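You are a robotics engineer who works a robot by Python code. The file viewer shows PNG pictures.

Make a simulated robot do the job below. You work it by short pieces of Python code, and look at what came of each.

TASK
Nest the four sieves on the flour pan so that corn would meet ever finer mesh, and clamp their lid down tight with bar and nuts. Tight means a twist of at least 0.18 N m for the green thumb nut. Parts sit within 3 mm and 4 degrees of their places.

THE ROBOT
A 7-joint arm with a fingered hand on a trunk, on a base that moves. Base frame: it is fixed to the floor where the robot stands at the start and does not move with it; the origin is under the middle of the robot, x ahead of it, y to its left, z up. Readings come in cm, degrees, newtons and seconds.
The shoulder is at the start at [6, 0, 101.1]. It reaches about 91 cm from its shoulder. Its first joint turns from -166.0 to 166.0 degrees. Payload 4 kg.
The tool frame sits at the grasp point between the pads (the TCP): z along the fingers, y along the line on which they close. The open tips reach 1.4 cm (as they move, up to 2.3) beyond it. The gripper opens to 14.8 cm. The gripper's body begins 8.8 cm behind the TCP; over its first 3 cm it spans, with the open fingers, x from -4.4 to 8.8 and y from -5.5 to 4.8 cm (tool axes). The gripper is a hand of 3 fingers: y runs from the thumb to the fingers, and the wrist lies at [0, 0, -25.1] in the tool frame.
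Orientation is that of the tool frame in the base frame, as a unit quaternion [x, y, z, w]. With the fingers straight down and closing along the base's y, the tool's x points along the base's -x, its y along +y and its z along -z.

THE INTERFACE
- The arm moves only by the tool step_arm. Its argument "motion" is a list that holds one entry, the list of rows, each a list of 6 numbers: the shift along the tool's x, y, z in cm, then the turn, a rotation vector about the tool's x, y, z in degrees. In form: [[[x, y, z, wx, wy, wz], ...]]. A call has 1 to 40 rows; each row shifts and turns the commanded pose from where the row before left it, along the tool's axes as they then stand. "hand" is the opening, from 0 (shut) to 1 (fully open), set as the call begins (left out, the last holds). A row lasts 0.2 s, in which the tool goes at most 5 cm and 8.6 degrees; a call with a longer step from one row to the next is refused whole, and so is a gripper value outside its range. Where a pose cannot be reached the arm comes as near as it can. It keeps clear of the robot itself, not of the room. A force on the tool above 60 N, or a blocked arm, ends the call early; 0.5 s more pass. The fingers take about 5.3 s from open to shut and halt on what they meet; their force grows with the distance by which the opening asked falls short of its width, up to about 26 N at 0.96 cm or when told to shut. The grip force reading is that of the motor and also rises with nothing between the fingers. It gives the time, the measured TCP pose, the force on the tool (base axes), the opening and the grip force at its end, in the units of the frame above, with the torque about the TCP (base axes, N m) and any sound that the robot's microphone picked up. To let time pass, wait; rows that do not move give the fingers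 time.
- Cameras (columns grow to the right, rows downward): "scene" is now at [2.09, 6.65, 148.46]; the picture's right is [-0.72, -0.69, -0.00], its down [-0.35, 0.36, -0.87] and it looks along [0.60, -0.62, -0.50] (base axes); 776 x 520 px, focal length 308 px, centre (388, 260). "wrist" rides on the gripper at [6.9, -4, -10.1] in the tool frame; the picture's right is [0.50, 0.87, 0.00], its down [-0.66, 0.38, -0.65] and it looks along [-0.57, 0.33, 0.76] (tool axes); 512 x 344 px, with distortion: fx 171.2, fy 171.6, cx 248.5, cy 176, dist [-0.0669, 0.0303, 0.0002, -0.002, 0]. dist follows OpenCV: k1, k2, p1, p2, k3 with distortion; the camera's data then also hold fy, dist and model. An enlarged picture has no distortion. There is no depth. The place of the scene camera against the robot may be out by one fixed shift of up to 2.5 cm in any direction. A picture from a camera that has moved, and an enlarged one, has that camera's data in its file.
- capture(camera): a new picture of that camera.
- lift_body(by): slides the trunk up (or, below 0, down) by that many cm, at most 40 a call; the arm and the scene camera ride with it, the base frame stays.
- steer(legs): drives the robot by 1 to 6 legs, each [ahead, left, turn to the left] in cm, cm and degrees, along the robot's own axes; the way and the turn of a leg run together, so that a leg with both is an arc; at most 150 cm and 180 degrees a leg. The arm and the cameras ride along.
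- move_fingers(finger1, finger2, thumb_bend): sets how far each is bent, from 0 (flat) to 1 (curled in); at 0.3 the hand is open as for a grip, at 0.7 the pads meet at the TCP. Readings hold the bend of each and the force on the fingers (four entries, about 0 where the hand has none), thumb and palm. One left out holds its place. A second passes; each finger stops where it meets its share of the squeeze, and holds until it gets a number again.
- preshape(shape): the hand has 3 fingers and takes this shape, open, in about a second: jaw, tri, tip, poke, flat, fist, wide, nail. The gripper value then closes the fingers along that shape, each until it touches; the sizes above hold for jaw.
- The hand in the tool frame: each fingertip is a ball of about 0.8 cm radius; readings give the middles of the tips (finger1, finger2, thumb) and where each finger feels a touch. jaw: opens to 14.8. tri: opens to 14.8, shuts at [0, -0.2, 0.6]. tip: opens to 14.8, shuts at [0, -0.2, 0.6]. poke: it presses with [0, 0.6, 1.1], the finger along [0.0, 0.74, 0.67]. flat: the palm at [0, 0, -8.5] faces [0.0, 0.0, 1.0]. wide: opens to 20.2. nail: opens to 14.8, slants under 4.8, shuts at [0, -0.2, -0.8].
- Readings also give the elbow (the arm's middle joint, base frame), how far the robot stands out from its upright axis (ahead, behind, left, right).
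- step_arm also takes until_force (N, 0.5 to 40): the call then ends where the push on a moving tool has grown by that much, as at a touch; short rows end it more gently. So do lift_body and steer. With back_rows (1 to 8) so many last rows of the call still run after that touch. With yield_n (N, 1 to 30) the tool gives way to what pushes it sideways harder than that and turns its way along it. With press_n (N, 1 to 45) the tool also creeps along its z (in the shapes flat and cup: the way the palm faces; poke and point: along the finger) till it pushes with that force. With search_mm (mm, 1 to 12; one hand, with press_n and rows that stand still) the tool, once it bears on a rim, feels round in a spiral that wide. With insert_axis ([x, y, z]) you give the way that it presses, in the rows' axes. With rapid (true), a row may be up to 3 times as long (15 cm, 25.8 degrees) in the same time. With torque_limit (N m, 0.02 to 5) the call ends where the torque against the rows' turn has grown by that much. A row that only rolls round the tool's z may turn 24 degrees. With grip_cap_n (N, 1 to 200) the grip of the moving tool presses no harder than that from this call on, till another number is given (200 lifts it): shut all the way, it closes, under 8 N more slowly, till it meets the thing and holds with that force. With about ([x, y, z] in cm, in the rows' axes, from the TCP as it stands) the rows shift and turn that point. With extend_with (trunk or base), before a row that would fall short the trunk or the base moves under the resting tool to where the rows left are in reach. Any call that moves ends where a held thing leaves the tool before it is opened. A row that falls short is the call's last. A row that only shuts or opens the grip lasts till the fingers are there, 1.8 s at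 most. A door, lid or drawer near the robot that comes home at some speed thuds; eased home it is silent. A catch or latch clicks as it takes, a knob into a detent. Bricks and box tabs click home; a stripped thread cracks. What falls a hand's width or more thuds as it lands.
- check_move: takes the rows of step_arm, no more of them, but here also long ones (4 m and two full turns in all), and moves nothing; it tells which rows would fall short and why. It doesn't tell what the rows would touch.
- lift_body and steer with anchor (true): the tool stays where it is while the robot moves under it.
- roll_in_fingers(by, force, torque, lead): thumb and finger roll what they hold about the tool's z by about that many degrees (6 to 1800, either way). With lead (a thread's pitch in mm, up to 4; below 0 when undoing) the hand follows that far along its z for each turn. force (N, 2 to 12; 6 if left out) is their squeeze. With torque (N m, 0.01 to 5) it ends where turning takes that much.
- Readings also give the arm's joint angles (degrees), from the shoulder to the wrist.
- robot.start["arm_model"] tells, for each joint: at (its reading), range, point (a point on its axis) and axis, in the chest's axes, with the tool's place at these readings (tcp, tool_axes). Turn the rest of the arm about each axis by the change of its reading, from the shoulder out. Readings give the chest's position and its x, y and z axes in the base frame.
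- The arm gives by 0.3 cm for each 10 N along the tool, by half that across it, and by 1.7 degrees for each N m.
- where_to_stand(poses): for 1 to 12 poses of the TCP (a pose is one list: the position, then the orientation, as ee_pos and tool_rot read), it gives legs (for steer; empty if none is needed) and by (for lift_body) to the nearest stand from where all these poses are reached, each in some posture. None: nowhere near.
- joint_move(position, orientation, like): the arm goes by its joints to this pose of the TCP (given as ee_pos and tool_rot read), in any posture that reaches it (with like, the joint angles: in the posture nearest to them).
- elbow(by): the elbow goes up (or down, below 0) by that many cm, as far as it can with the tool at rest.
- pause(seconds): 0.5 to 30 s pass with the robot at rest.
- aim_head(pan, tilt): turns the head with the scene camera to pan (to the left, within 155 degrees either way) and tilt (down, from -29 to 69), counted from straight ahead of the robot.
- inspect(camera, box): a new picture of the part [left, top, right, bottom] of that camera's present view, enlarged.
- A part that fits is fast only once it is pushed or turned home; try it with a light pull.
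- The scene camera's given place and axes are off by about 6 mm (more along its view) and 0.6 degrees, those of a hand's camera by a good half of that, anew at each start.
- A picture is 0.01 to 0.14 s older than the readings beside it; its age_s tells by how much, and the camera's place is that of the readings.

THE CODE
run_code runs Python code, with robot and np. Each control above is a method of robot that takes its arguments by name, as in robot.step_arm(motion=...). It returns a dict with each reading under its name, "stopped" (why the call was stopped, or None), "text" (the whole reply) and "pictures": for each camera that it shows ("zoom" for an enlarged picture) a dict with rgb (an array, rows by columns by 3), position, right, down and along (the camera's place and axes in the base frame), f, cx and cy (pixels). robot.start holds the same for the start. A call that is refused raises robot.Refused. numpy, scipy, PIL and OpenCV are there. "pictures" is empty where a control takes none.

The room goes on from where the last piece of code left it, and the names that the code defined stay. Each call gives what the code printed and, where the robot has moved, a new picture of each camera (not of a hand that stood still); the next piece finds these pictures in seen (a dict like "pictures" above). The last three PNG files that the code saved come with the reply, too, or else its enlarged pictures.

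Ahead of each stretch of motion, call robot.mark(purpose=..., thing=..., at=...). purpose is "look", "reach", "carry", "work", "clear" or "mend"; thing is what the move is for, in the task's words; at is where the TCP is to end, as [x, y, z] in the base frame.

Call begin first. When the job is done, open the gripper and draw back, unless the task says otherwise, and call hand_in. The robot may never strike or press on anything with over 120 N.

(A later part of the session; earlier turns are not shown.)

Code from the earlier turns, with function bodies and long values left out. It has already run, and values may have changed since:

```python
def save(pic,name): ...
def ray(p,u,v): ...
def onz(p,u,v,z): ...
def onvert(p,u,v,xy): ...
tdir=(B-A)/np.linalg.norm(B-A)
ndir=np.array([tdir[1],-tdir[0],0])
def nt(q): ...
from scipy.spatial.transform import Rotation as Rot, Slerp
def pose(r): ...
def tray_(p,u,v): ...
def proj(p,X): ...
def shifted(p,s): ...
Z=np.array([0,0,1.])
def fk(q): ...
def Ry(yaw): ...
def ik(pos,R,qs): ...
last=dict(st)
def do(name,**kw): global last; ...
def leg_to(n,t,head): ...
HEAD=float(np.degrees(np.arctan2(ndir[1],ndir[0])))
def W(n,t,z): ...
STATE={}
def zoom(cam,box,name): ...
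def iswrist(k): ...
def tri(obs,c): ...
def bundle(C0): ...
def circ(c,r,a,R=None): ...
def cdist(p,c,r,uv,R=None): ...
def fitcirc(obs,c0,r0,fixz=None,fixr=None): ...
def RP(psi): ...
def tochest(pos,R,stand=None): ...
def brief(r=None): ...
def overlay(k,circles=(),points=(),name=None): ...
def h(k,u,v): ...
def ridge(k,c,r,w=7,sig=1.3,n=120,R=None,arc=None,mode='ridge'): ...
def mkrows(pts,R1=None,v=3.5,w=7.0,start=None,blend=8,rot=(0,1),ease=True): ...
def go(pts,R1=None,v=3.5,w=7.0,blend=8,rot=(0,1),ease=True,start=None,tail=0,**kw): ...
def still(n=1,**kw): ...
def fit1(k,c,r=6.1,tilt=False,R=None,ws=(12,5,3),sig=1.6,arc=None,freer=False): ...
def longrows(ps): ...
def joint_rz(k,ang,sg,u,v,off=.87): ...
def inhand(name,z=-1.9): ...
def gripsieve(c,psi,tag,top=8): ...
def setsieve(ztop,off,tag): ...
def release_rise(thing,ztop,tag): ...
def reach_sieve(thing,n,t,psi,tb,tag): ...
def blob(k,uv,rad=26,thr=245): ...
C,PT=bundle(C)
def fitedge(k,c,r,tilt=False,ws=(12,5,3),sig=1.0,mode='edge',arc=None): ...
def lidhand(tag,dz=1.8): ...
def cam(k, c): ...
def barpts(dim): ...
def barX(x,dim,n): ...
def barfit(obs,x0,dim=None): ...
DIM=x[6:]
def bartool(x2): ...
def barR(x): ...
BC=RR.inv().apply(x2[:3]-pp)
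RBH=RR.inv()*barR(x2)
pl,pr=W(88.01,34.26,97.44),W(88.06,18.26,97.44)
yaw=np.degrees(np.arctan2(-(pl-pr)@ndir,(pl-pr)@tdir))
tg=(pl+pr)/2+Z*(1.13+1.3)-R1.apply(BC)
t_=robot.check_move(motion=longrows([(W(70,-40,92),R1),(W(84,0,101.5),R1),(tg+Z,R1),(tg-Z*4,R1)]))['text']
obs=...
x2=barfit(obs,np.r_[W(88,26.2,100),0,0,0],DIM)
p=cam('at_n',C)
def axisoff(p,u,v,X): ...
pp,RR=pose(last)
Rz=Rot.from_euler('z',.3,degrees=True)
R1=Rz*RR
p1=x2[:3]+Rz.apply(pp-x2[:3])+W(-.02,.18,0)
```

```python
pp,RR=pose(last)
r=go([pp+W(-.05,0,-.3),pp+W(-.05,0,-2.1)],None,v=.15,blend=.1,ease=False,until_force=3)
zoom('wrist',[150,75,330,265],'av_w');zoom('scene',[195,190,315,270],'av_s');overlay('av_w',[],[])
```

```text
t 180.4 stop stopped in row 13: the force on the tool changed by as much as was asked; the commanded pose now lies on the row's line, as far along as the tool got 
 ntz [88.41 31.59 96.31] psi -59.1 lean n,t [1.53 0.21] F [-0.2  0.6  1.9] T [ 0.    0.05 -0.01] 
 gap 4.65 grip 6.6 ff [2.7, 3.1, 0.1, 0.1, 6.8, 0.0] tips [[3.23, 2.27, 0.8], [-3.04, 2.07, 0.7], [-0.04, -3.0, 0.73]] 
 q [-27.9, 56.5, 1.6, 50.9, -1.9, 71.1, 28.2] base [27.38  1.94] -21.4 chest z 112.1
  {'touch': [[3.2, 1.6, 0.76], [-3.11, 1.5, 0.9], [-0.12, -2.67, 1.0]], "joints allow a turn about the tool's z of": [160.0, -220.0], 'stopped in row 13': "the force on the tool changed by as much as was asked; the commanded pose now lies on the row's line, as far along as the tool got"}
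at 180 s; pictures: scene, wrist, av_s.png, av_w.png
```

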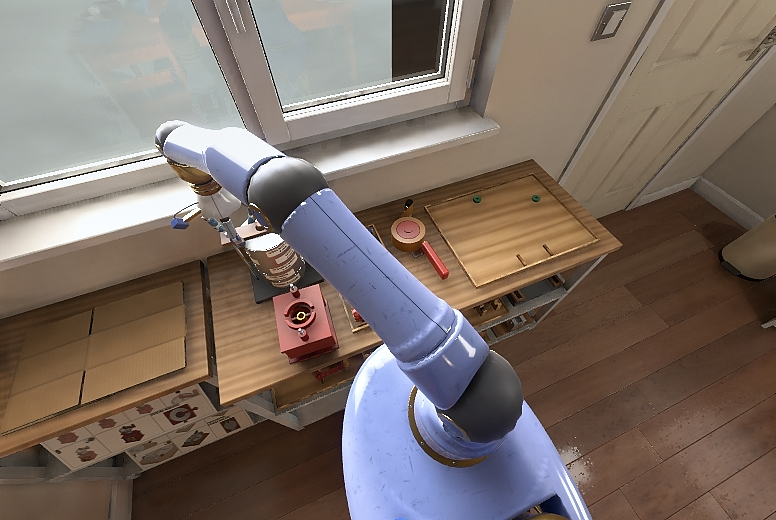

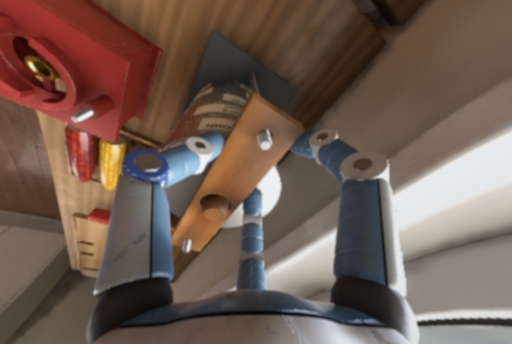

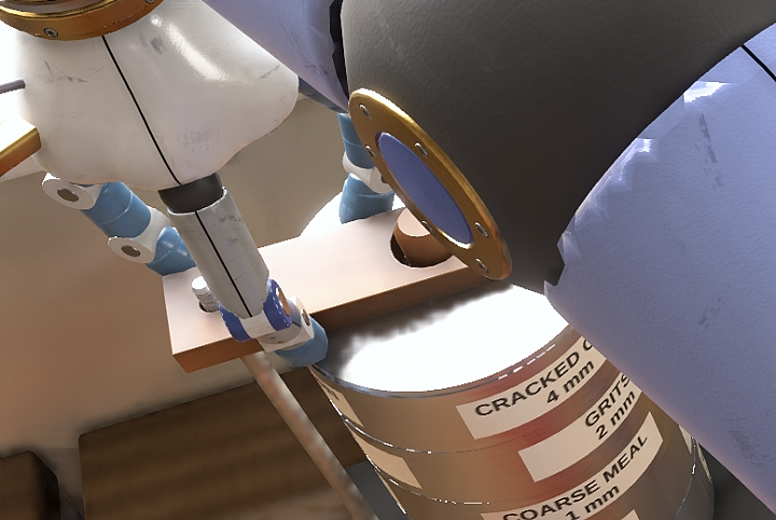

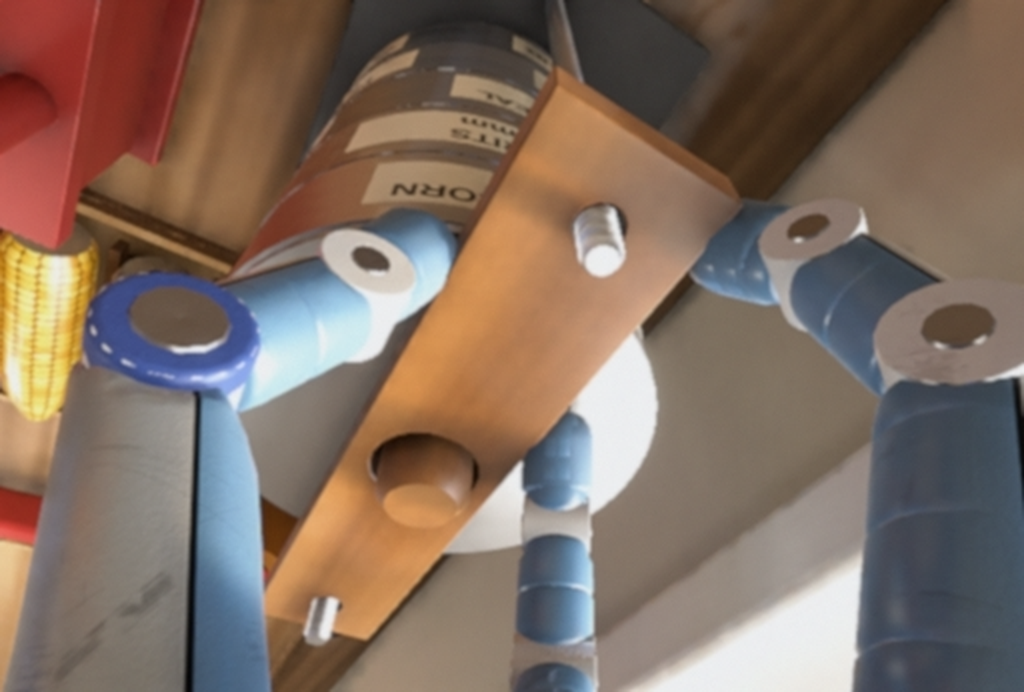

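```python
robot.mark(purpose='clear',thing='bar',at=W(88.4,31.6,102).tolist())
pp,RR=pose(last);up=RR.inv().apply(Z)
r=do('step_arm',motion=[[list(up*.08)+[0,0,0]]+[[0]*6]*5],hand=.45);brief()
r=go([W(88.4,31.6,102)],RP(-60),v=2.5)
zoom('wrist',[150,50,330,240],'aw_w');zoom('scene',[205,205,315,280],'aw_s');overlay('aw_w',[],[])
```

```text
t 182.0 stop None 
 ntz [88.49 31.69 96.42] psi -59.1 lean n,t [1.53 0.21] F [ 0.8 -0.3 -0.1] T [0.01 0.   0.  ] 
 gap 6.68 grip 0.1 ff [0.2, 0.4, 0.1, 0.1, 0.0, 0.0] tips [[3.66, 2.21, 0.59], [-3.64, 2.11, 0.6], [-0.05, -4.13, 0.63]] 
 q [-27.9, 56.5, 1.6, 50.8, -1.9, 71.2, 28.2] base [27.38  1.94] -21.4 chest z 112.1
  {'mean force': [-0.02, -0.23, -0.18], "joints allow a turn about the tool's z of": [160.0, -220.0]}
t 183.1 stop None 
 ntz [ 88.46  31.7  101.92] psi -60.1 lean n,t [0.1  0.35] F [ 1.3  0.1 -0.9] T [-0.02 -0.01 -0.01] 
 gap 6.61 grip 0.0 ff [0.0, 0.1, 0.0, 0.1, 0.0, 0.0] tips [[3.64, 2.07, 0.61], [-3.64, 2.11, 0.6], [-0.05, -4.13, 0.63]] 
 q [-27.7, 56.0, 1.8, 42.0, -1.2, 81.8, 28.7] base [27.38  1.94] -21.4 chest z 112.1
  {"joints allow a turn about the tool's z of": [150.0, -210.0]}
at 183 s; pictures: scene, wrist, aw_s.png, aw_w.png
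```

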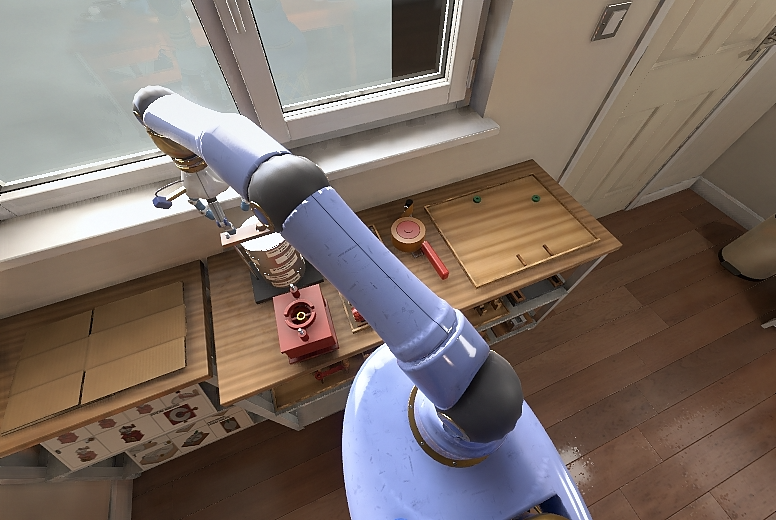

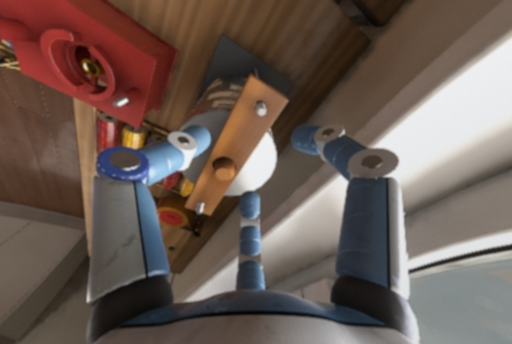

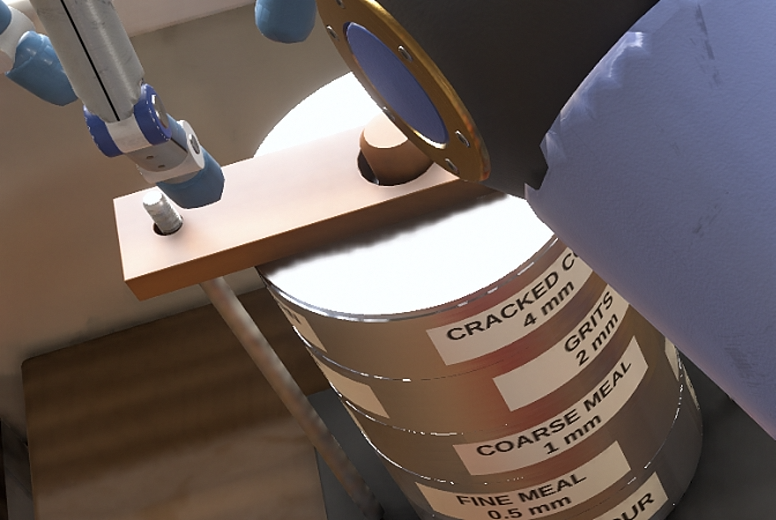

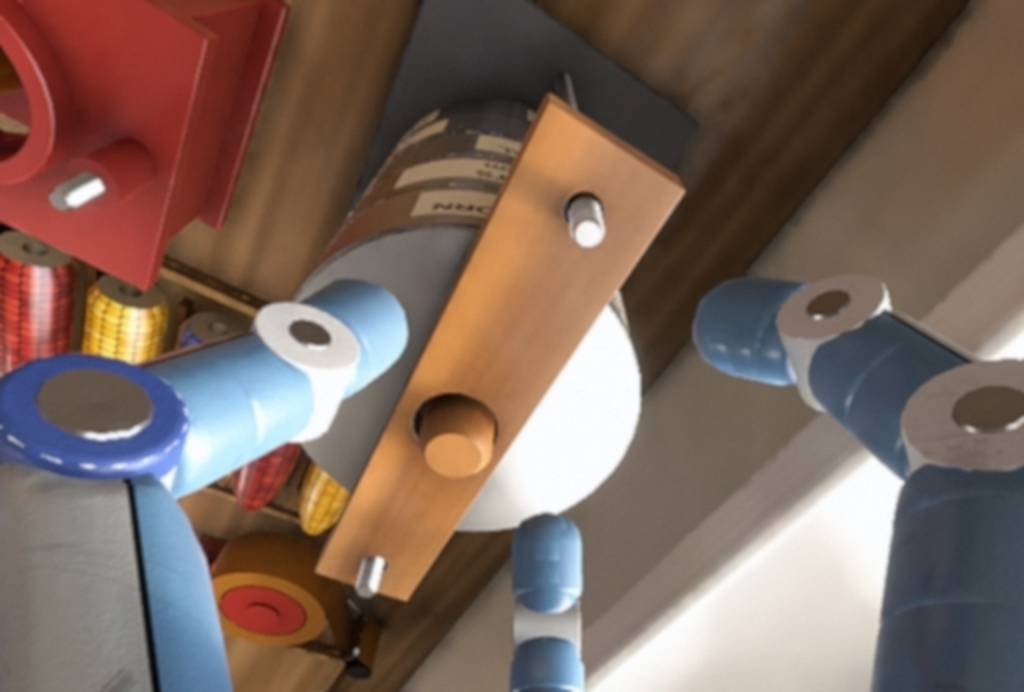

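```python
obs=[('fl',h('aw_w',551,101)),('bl',h('aw_w',686,189)),('fr',h('aw_w',315,570)),('br',h('aw_w',406,602)),('L',h('aw_w',584,212))]
x2=barfit(obs,np.r_[W(88,26.2,96),0,0,0],DIM)
print('posts',nt(onz(cam('aw_w',C),*h('',588,234)[1:],97.44)),nt(onz(cam('aw_w',C),*h('',365,590)[1:],97.44)),'knob',nt(onz(cam('aw_w',C),*h('',452,454)[1:],97.3)))
p=cam('aw_s',C);print('scene: post top z, hole z',onvert(p,152,196,pl)[2],onvert(p,168,227,pl)[2])
N1={'v_nut':[(168,205),(190,158),(262,119),(305,130),(322,165),(295,212),(225,247),(185,236)],'aa_nut':[(186,170),(200,146),(235,138),(295,165),(320,203),(305,229),(275,235),(215,212)]}
c,r_,e=fitcirc(N1,PT['nut1'],1.3);print('nut1',nt(c),r_,e);NUT1=c
c,r_,e=fitcirc({'al_nut2':[h('',*q)[1:] for q in[(411,365),(445,325),(530,306),(590,318),(607,345),(575,388),(495,410),(430,397)]]},PT['nut2'],1.3,fixz=76.55);print('nut2',nt(c),r_,e);NUT2=c
p=cam('al_nut2',C);d=(p['position']-c)*[1,1,0];d/=np.linalg.norm(d)
print('head bottom',onvert(p,*h('',490,252)[1:],c+d*1.3)[2],'collar bottom',onvert(p,*h('',480,241)[1:],c+d*.8)[2])
```

```text
bar [88.102 26.435 96.224] rot(n,t,z) [ 0.209 -1.816  0.65 ] [] res [-0.2  0.1  0.2  0.6  0.5  0.4 -0.5 -0.3  0.  -0.9]
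posts [88.126 34.304 97.44 ] [88.108 18.316 97.44 ] knob [88.202 26.219 97.3  ]
scene: post top z, hole z 97.43719085997847 95.84041686014226
nut1 [ 91.507 -43.087  76.178] 1.3924888655982055 1.5551256617077964
nut2 [ 83.622 -62.402  76.55 ] 1.4035636945870849 0.6338512286411828
head bottom 75.6545060201714 collar bottom 75.18083209777825
at 183 s; pictures: none, as the robot has not moved
```

```python
def reach_nut(c,tb,tag):
    robot.mark(purpose='reach',thing='green thumb nut',at=[c[0],c[1],76.55])
    r=do('steer',legs=[leg_to(27.4,tb,HEAD)]);brief()
    if r['stopped']:return
    if last['shape']!='tip':do('preshape',shape='tip')
    n,t,_=nt(c);t0=nt(pose(last)[0])[1];mid=W(85,(t0+t)/2,97)
    t_=robot.check_move(motion=longrows([(mid,RP(-20)),(W(n,t,88),RP(0)),(W(n,t,76.5),RP(0))]))['text'];print(t_)
    if 'every row' in t_:
        r=go([mid,W(n,t,87),W(n,t,79.5)],RP(0),v=4,blend=8,rot=(.05,.9),hand=.32)
        zoom('wrist',[195,95,305,170],tag);overlay(tag,[(np.r_[c[:2],76.45],1.4)],[])
reach_nut(W(91.43,-43.05,76.45),-25,'ax_w')
```

```text
t 184.9 stop None 
 ntz [ 88.14   5.91 101.94] psi -59.2 lean n,t [0.   0.41] F [ 0.2 -0.7 -0.3] T [ 0.06 -0.02  0.  ] 
 gap 6.61 grip 0.1 ff [0.1, 0.1, 0.0, 0.1, 0.0, 0.1] tips [[3.64, 2.07, 0.61], [-3.64, 2.11, 0.6], [-0.05, -4.13, 0.63]] 
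 q [-27.6, 56.1, 1.8, 41.9, -1.2, 81.9, 28.6] base [ 27.43 -24.24] -19.9 chest z 112.01
every row is in reach
fingertips at the last pose, as now bent (base frame): [[68.8, -64.9, 75.7], [77.7, -75.8, 75.7], [63.9, -78.0, 75.7]]
t 189.7 stop None 
 ntz [ 91.51 -42.94  79.58] psi -0.1 lean n,t [0.36 0.2 ] F [ 0.5  0.2 -0.5] T [-0.02  0.06  0.01] 
 gap 4.71 grip 0.1 ff [0.0, 0.0, 0.0, 0.0, 0.0, 0.1] tips [[2.68, 1.63, 0.61], [-2.78, 1.64, 0.56], [0.0, -3.15, 0.63]] 
 q [23.7, 69.2, 10.7, 57.7, -12.2, 53.8, -71.8] base [ 27.43 -24.21] -19.9 chest z 111.98
  {"joints allow a turn about the tool's z of": [270.0, -110.0]}
at 190 s; pictures: scene, wrist, ax_w.png
```

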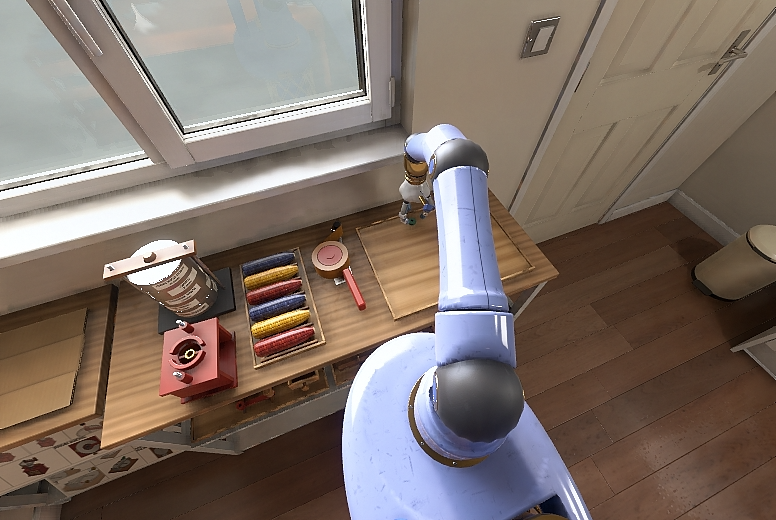

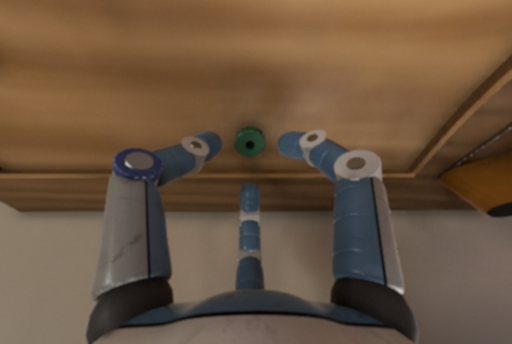

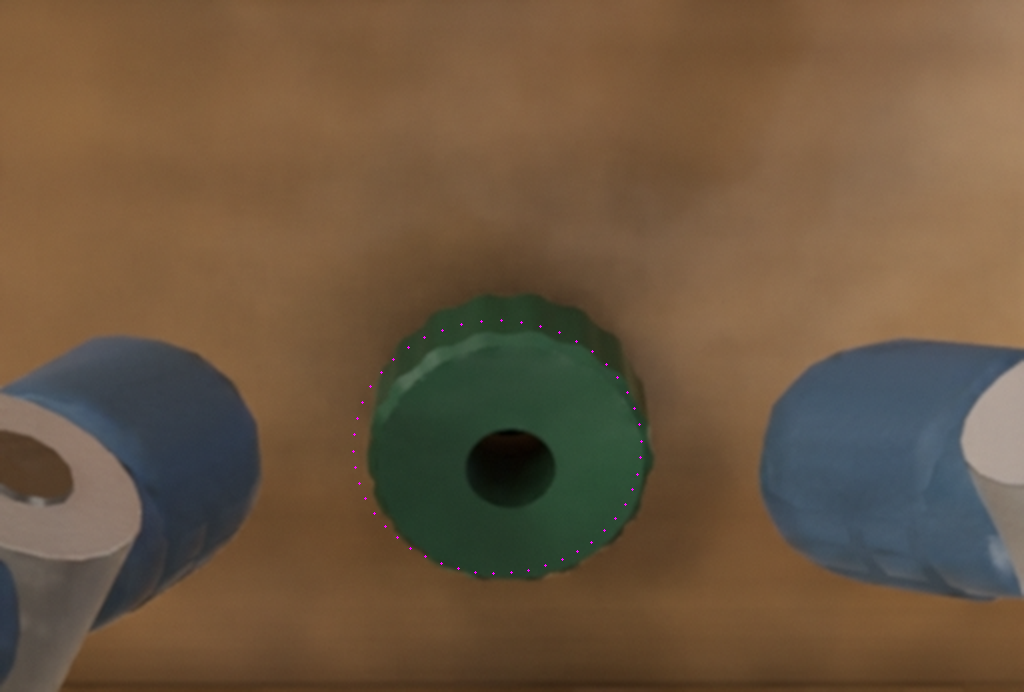

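```python
c=onz(cam('ax_w',C),*h('',511,467)[1:],76.45);print(nt(c))
r=go([np.r_[c[:2],76.52]],RP(0),v=.8)
zoom('wrist',[195,120,305,195],'ay_w');overlay('ay_w',[(c,1.4)],[]);zoom('scene',[392,195,440,232],'ay_s')
```

```text
[ 91.568 -42.916  76.45 ]
t 191.4 stop None 
 ntz [ 91.7  -43.    76.38] psi 0.5 lean n,t [-0.24 -0.1 ] F [-1.   0.1  2.6] T [ 0.02 -0.07  0.02] 
 gap 4.64 grip 0.0 ff [0.0, 2.9, 0.0, 0.0, 0.0, 0.0] tips [[2.68, 1.63, 0.61], [-2.6, 1.46, 0.58], [0.0, -3.15, 0.63]] 
 q [23.0, 73.5, 10.3, 54.4, -12.7, 53.2, -72.1] base [ 27.43 -24.21] -19.9 chest z 111.98
  {'touch': [None, [-3.35, 1.85, 0.83], None], "joints allow a turn about the tool's z of": [270.0, -110.0]}
at 191 s; pictures: scene, wrist, ay_w.png, ay_s.png
```

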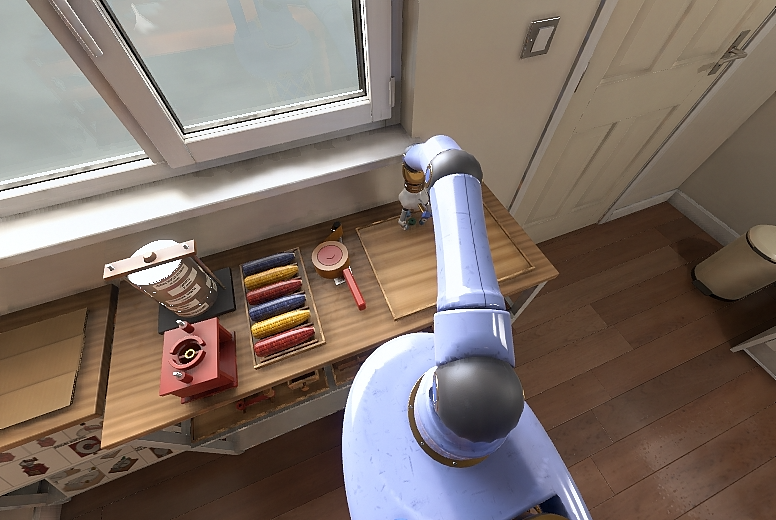

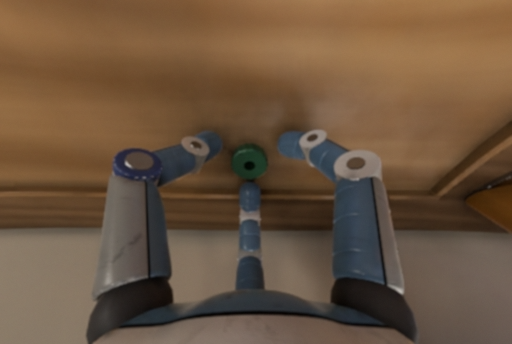

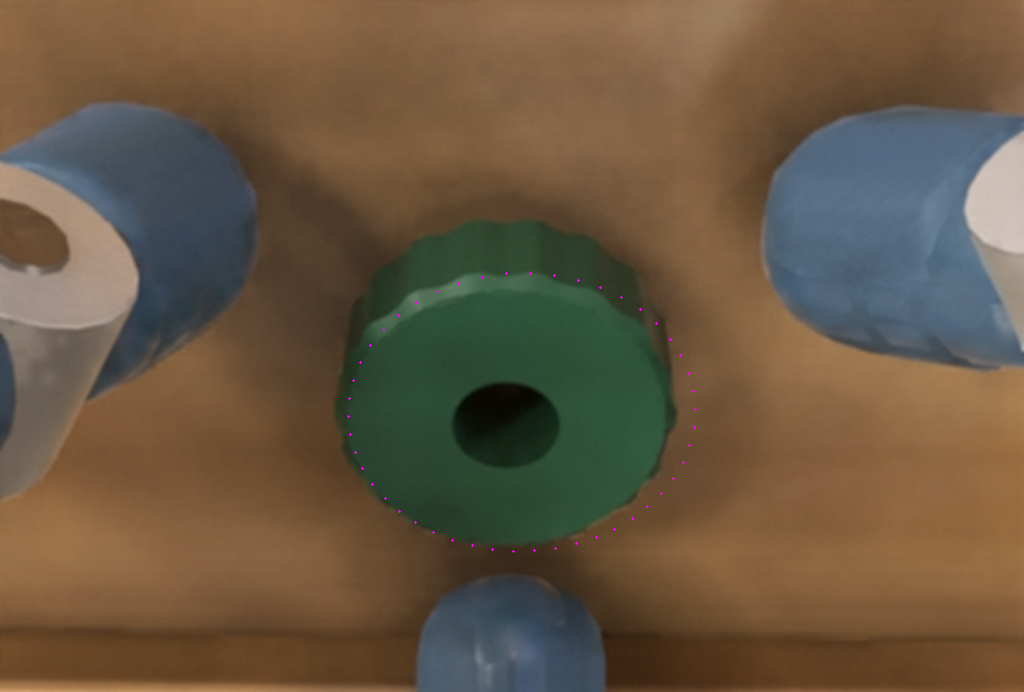

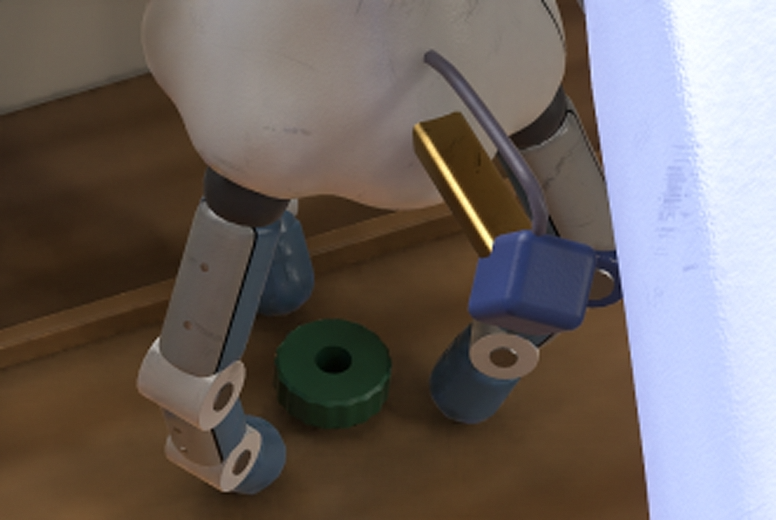

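```python
r=still(8,hand=.14,grip_cap_n=9)
if min(np.array(r['finger forces'])[[0,1,4]])>3:
    pp,RR=pose(last);up=RR.inv().apply(Z)
    r=do('step_arm',motion=[[list(up*d)+[0,0,0] for d in(.2,.4,.8,.8,.5)]]);brief()
zoom('wrist',[195,120,305,195],'az_w');overlay('az_w',[],[])
```

```text
t 193.7 stop None 
 ntz [ 91.64 -42.92  76.22] psi 0.5 lean n,t [-0.35 -0.09] F [ 0.6 -0.2  0. ] T [-0.01 -0.01  0.  ] 
 gap 2.75 grip 8.9 ff [7.4, 7.0, 0.0, 0.0, 7.3, 0.0] tips [[1.61, 1.01, 0.38], [-1.65, 0.85, 0.51], [0.01, -1.91, 0.52]] 
 q [22.9, 73.7, 10.3, 54.2, -12.7, 53.3, -72.0] base [ 27.43 -24.21] -19.9 chest z 111.98
  {'mean force': [-0.14, 0.04, 0.54], 'touch': [[1.13, 0.65, 0.49], [-1.17, 0.62, 0.49], [0.12, -1.52, 0.48]], "joints allow a turn about the tool's z of": [270.0, -110.0]}
t 195.1 stop None 
 ntz [ 91.64 -42.82  78.96] psi 0.5 lean n,t [-0.35 -0.09] F [-0.  -0.8  0.2] T [-0.01  0.02  0.  ] 
 gap 2.75 grip 8.7 ff [7.5, 6.9, 0.0, 0.0, 7.4, 0.1] tips [[1.6, 0.97, 0.42], [-1.59, 1.04, 0.56], [0.01, -1.91, 0.52]] 
 q [23.2, 70.3, 10.5, 56.2, -12.5, 54.7, -72.0] base [ 27.43 -24.21] -19.9 chest z 111.98
  {'touch': [[1.1, 0.73, 0.54], [-1.18, 0.68, 0.59], [0.22, -1.48, 0.53]], "joints allow a turn about the tool's z of": [270.0, -110.0]}
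at 195 s; pictures: scene, wrist, az_w.png
```

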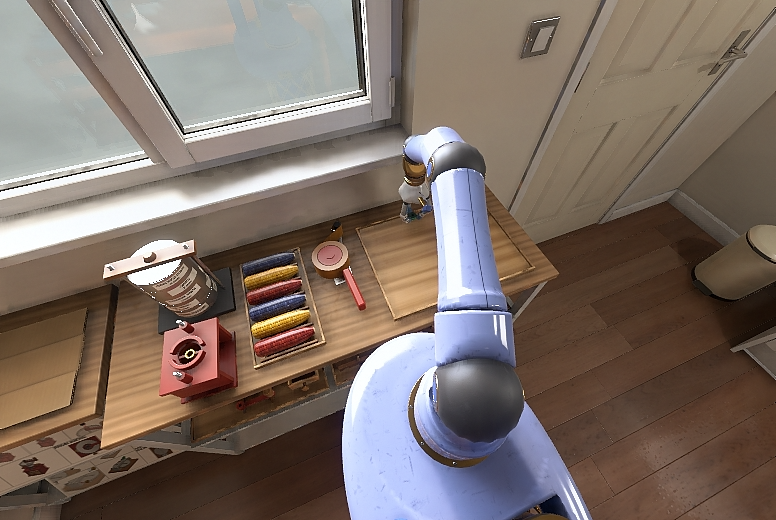

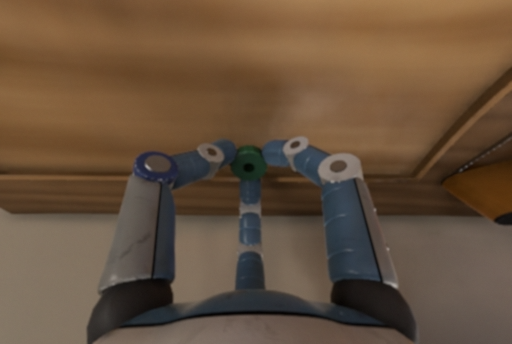

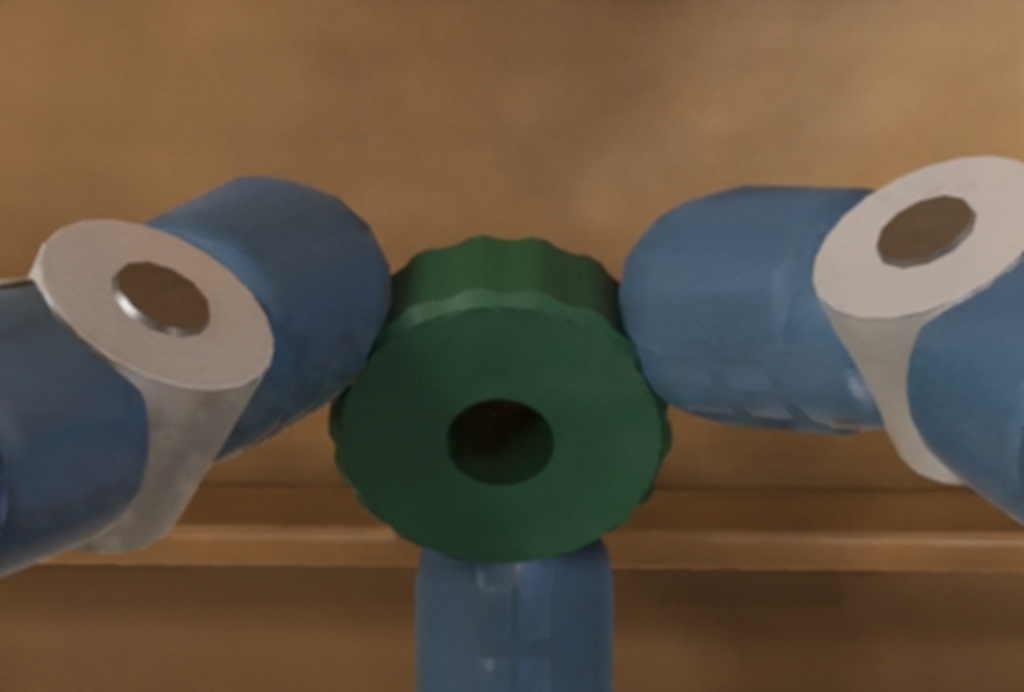

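```python
def toolray(k,u,v,z):
    pp,RR=pose(STATE[k]);o,d=ray(cam(k,C),*h('',u,v)[1:]);o,d=RR.inv().apply(o-pp),RR.inv().apply(d);return o+d*(z-o[2])/d[2]
print([toolray('az_w',500,442,z) for z in(-.25,-.15,0)])
robot.mark(purpose='carry',thing='green thumb nut',at=(pl+Z*1.4).tolist())
pp,RR=pose(last);tb0=nt(np.r_[last['robot x, y, heading'][:2],0])[1];TB=8
r=go([pp+W(-1,3,10),W(87,-15,101.5),W(88,34.26-(TB-tb0),102)],RP(0),v=3.5,blend=9)
if not r['stopped']:
    r=do('steer',legs=[leg_to(27.4,TB,HEAD)]);brief()
    zoom('wrist',[195,95,305,190],'ba_w');overlay('ba_w',[],[pl]);zoom('scene',[215,180,335,260],'ba_s')
```

```text
[array([ 0.015, -0.116, -0.25 ]), array([-0.053, -0.077, -0.15 ]), array([-0.154, -0.018,  0.   ])]
t 199.9 stop None 
 ntz [ 88.11   1.77 102.13] psi -0.2 lean n,t [ 0.23 -0.02] F [-0.2  0.  -0.9] T [ 0.    0.04 -0.01] 
 gap 2.63 grip 9.4 ff [7.7, 7.5, 0.0, 0.0, 7.9, 0.0] tips [[1.6, 0.97, 0.42], [-1.54, 0.89, 0.49], [0.01, -1.91, 0.52]] 
 q [-18.5, 50.6, 14.4, 52.9, -11.4, 77.5, -29.0] base [ 27.43 -24.21] -19.9 chest z 111.98
  {'touch': [[1.1, 0.71, 0.44], [-1.23, 0.52, 0.48], [0.15, -1.54, 0.51]], "joints allow a turn about the tool's z of": [220.0, -160.0]}
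t 202.6 stop None 
 ntz [ 88.44  33.68 102.2 ] psi -1.1 lean n,t [ 0.11 -0.01] F [-0.2 -0.3  0.6] T [0.03 0.   0.  ] 
 gap 2.62 grip 9.2 ff [7.2, 6.6, 0.1, 0.0, 7.3, 0.1] tips [[1.6, 0.97, 0.42], [-1.74, 0.98, 0.49], [0.01, -1.91, 0.52]] 
 q [-18.6, 50.6, 14.4, 53.0, -11.4, 77.5, -28.9] base [27.53  8.25] -21.1 chest z 112.07
  {'touch': [[1.09, 0.73, 0.41], [-1.16, 0.6, 0.57], [0.14, -1.49, 0.46]]}
at 203 s; pictures: scene, wrist, ba_w.png, ba_s.png
```

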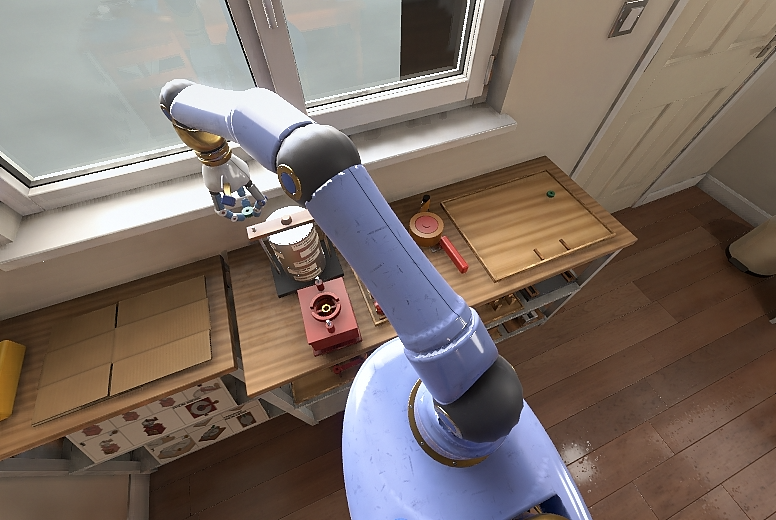

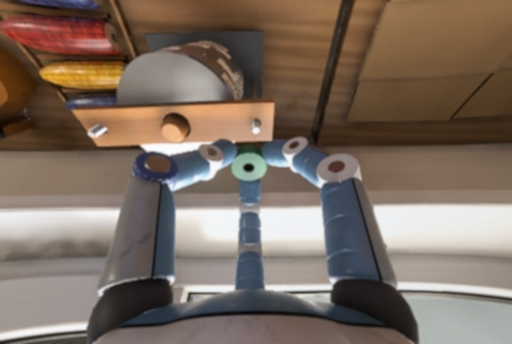

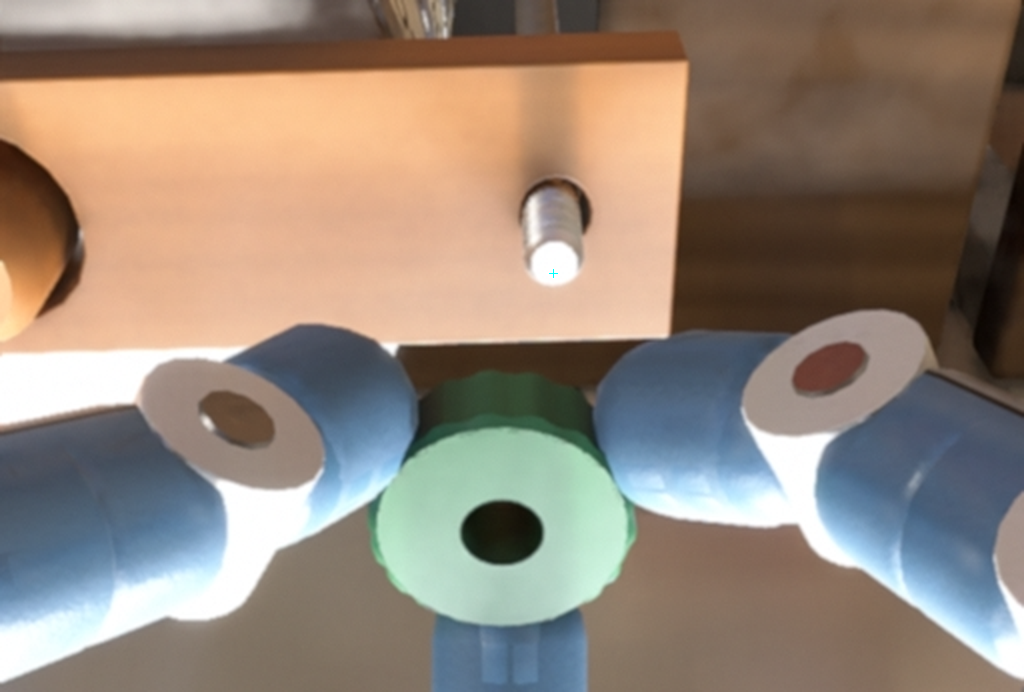

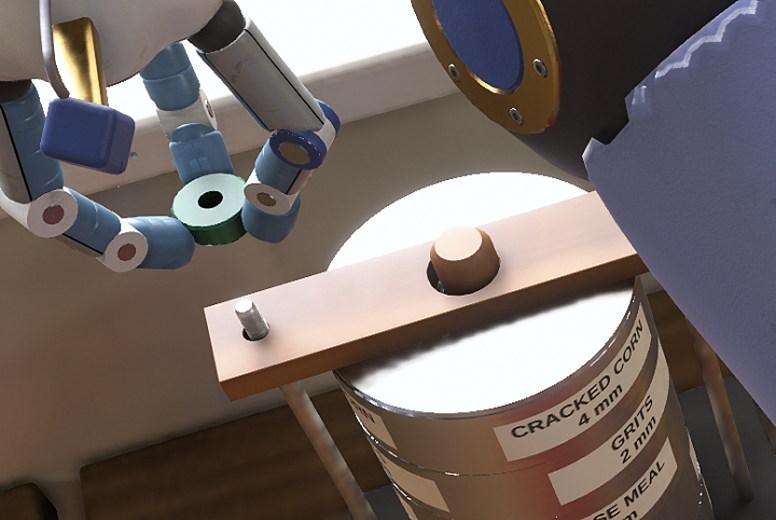

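```python
pp,RR=pose(last)
nu=tri([h('ba_w',502,532),('ba_s',210.5,199.5)],C);po=tri([h('ba_w',554,263),('ba_s',244,304.5)],C);print('stereo',nt(nu),nt(po),nt(po-nu))
nu2=pp+RR.apply(toolray('ba_w',502,532,-.17));po2=onz(cam('ba_w',C),*h('',554,263)[1:],97.44);print('wrist',nt(nu2),nt(po2),nt(po2-nu2))
zoom('wrist',[60,90,300,160],'ba_w2');overlay('ba_w2',[],[pl,pr])
def nutpose(k,z0=-.17,r=1.27):
    pp,RR=pose(STATE[k]);c,R_,e,uv=fitedge(k,pp+RR.apply([-.04,-.08,z0]),r,tilt=True,ws=(5,3,2),mode='fall')
    print('nut',nt(c-pp),'lean',np.degrees(nt(R_.apply(Z))[:2]),e,len(uv));return c,R_
zoom('wrist',[206,137,291,193],'ba_n');c,R_=nutpose('ba_n');overlay('ba_n',[(c,1.27,R_),(c,.425,R_),(c-R_.apply(Z)*.1,1.39,R_),(c-R_.apply(Z)*.9,1.39,R_)],[])
```

```text
stereo [ 88.483  33.564 102.321] [87.796 34.234 97.595] [-0.688  0.67  -4.726]
wrist [ 88.431  33.576 102.37 ] [87.861 34.263 97.44 ] [-0.57   0.687 -4.93 ]
nut [-0.117 -0.097  0.334] lean [-0.187 -0.214] 0.2382510024801653 97
at 203 s; pictures: ba_w2.png, ba_n.png
```

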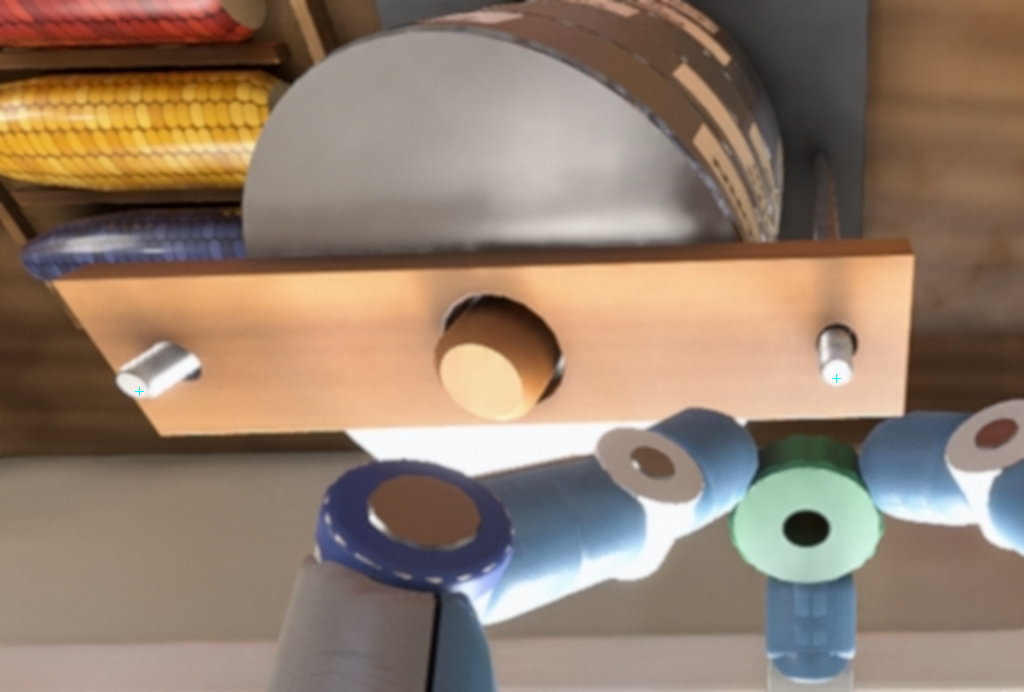

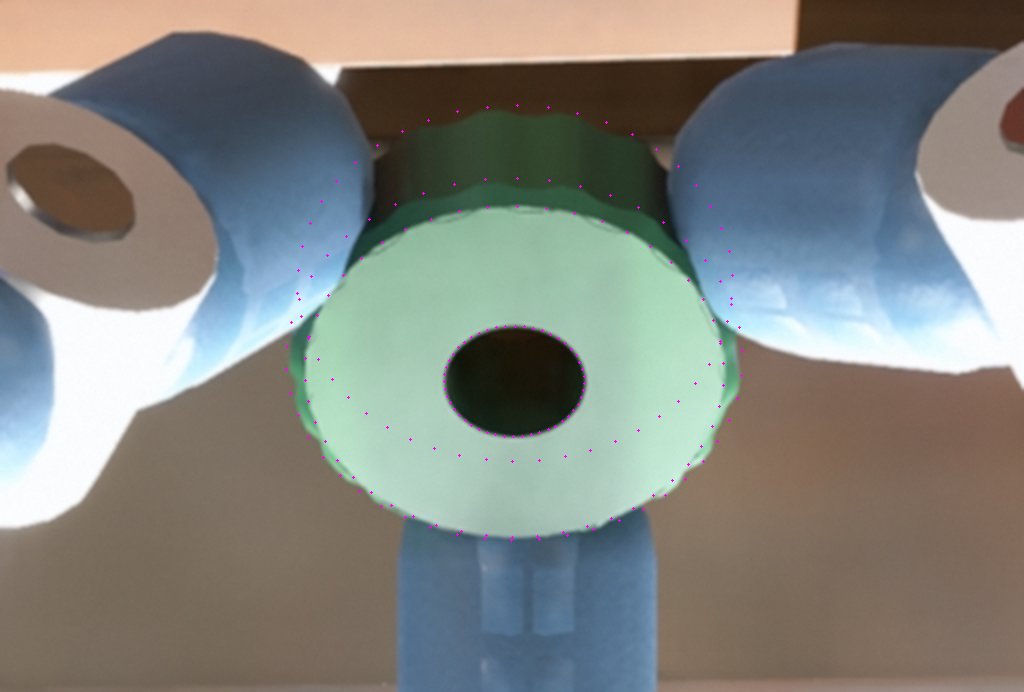

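```python
p=cam('ba_w2',C)
for z in(97.34,97.44,97.54):
    a=onz(p,*h('',836,371)[1:],z);b=onz(p,*h('',130,386)[1:],z);print(z,nt(a),nt(b),np.linalg.norm(a-b))
p1=pp+W(-.54,.68,0)
r=go([np.r_[p1[:2],100.6],np.r_[p1[:2],99.5]],RR,v=.8,blend=.6)
pp,RR=pose(last)
r=go([pp-Z*1.5],None,v=.1,ease=False,until_force=2.5)
zoom('wrist',[195,110,305,190],'bb_w');overlay('bb_w',[],[pl]);zoom('scene',[230,205,280,245],'bb_s')
```

```text
97.34 [87.881 34.249 97.34 ] [87.981 18.02  97.34 ] 16.229554436440267
97.44 [87.832 34.246 97.44 ] [87.931 18.125 97.44 ] 16.121137014474918
97.54 [87.784 34.242 97.54 ] [87.882 18.23  97.54 ] 16.012719592509555
t 204.8 stop None 
 ntz [88.01 34.45 99.43] psi -0.9 lean n,t [0.12 0.1 ] F [0.2 0.5 0.3] T [0.02 0.05 0.  ] 
 gap 2.69 grip 9.3 ff [7.9, 7.2, 0.1, 0.1, 7.6, 0.0] tips [[1.6, 0.97, 0.42], [-1.58, 1.01, 0.5], [0.01, -1.91, 0.52]] 
 q [-19.2, 51.2, 14.2, 56.7, -11.6, 73.1, -27.6] base [27.52  8.23] -21.1 chest z 112.07
  {'touch': [[1.12, 0.68, 0.51], [-1.19, 0.54, 0.46], [0.09, -1.44, 0.56]], "joints allow a turn about the tool's z of": [220.0, -160.0]}
t 208.3 stop None 
 ntz [87.98 34.4  97.95] psi -0.9 lean n,t [0.12 0.1 ] F [ 0.5 -2.1 -2.2] T [-0.03  0.01  0.01] 
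 gap 2.65 grip 9.0 ff [6.5, 6.5, 0.0, 0.1, 8.5, 0.0] tips [[1.6, 0.97, 0.42], [-1.67, 1.02, 0.44], [0.01, -1.91, 0.52]] 
 q [-19.1, 51.8, 14.1, 58.1, -11.7, 71.2, -27.5] base [27.52  8.23] -21.1 chest z 112.07
  {'touch': [[1.14, 0.72, 0.5], [-1.17, 0.58, 0.44], [0.13, -1.53, 0.57]], "joints allow a turn about the tool's z of": [220.0, -160.0]}
at 208 s; pictures: scene, wrist, bb_w.png, bb_s.png
```

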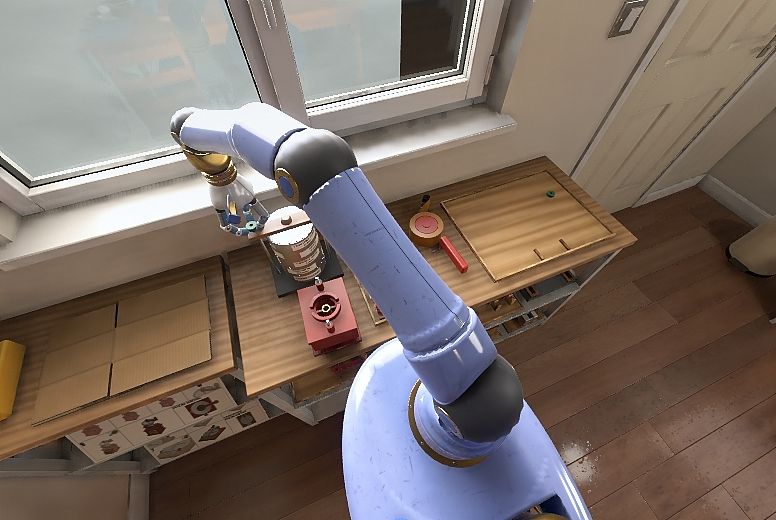

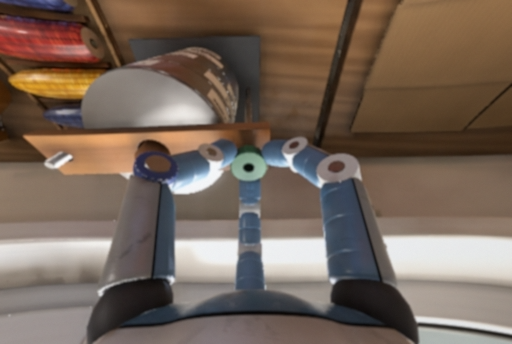

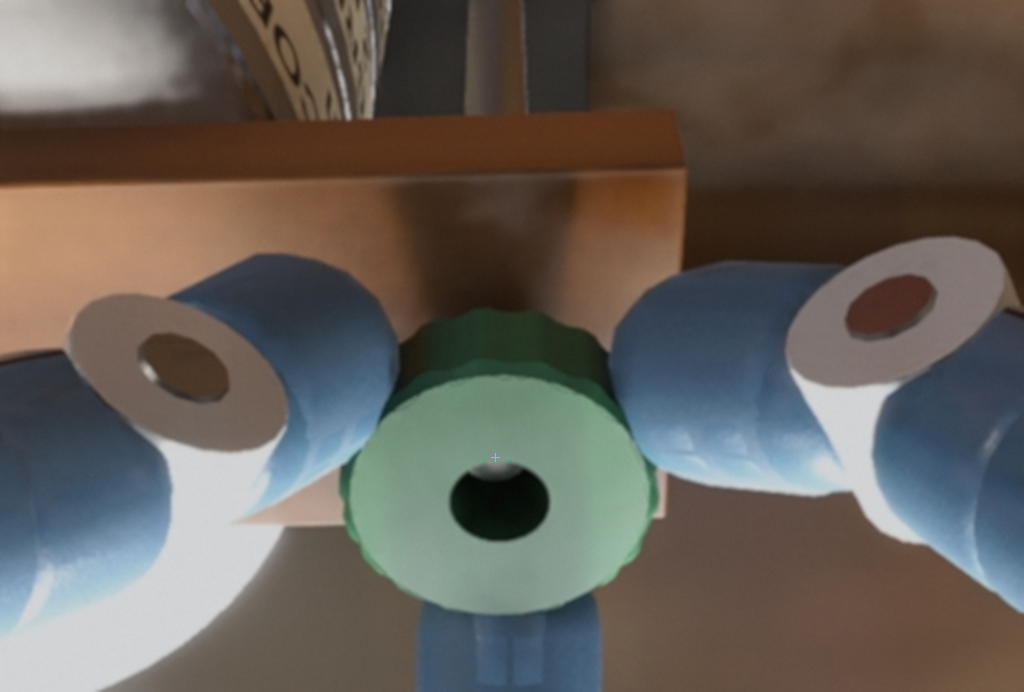

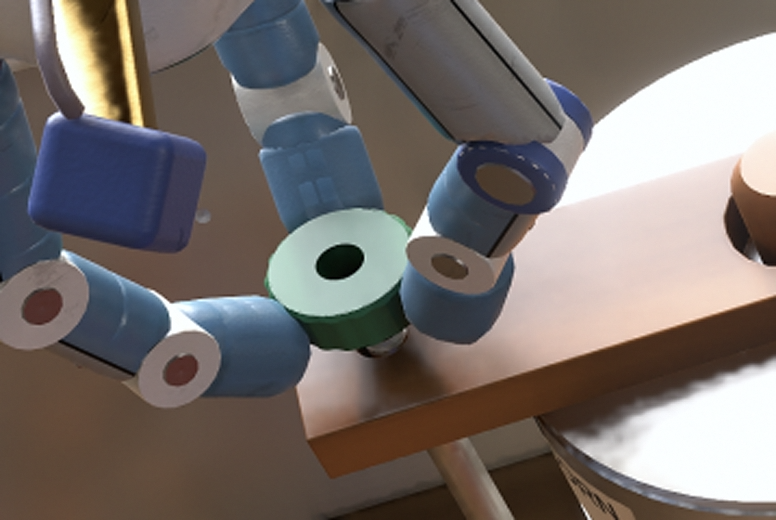

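```python
pp,RR=pose(last)
r=go([pp+W(.01,-.08,-.05),pp+W(.01,-.08,-.5)],None,v=.07,blend=.03,ease=False,until_force=4)
print(r['text'])
zoom('scene',[230,205,280,245],'bc_s')
```

```text
t 210.1 stop stopped in row 6: the force on the tool changed by as much as was asked; the commanded pose now lies on the row's line, as far along as the tool got 
 ntz [87.89 34.39 97.89] psi -0.9 lean n,t [0.12 0.1 ] F [-1.2  0.6  1. ] T [ 0.01 -0.01 -0.04] 
 gap 2.65 grip 9.2 ff [8.2, 7.5, 0.0, 0.1, 8.0, 0.0] tips [[1.6, 0.97, 0.42], [-1.67, 1.02, 0.44], [0.01, -1.91, 0.52]] 
 q [-19.1, 51.8, 14.1, 58.4, -11.7, 70.9, -27.5] base [27.52  8.23] -21.1 chest z 112.07
  {'touch': [[1.08, 0.69, 0.51], [-1.17, 0.64, 0.59], [0.07, -1.47, 0.51]], "joints allow a turn about the tool's z of": [220.0, -160.0], 'stopped in row 6': "the force on the tool changed by as much as was asked; the commanded pose now lies on the row's line, as far along as the tool got"}
time: 210.1
ee_pos: [94.37, 0.8, 97.89]
tool_rot: [0.437, 0.9, 0.001, 0.001]
ft_force: [-0.9, 1.0, 1.0]
torque: [0.01, -0.01, -0.04]
finger_gap: 2.65
grasp_force: 9.2
shape: tip
bend: [0.65, 0.64, 0.63]
finger forces: [8.2, 7.5, 0.0, 0.1, 8.0, 0.0]
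fingertips: [[1.6, 0.97, 0.42], [-1.67, 1.02, 0.44], [0.01, -1.91, 0.52]]
touch: [[1.08, 0.69, 0.51], [-1.17, 0.64, 0.59], [0.07, -1.47, 0.51]]
joint angles: [-19.1, 51.8, 14.1, 58.4, -11.7, 70.9, -27.5]
elbow: [62.77, -4.06, 129.92]
joints allow a turn about the tool's z of: [220.0, -160.0]
trunk travel left (down, up): [-55.6, 3.4]
robot x, y, heading: [28.65, -2.12, -21.1]
stands out: [66.4, 32.1, 32.1, 30.8]
chest position: [28.76, -1.98, 112.07]
chest axes: [[0.9325, -0.3611, 0.0], [0.3611, 0.9325, -0.0001], [0.0, 0.0001, 1.0]]
head pan, tilt: [-22.0, 56.0]
stopped in row 6: the force on the tool changed by as much as was asked; the commanded pose now lies on the row's line, as far along as the tool got
at 210 s; pictures: scene, wrist, bc_s.png
```

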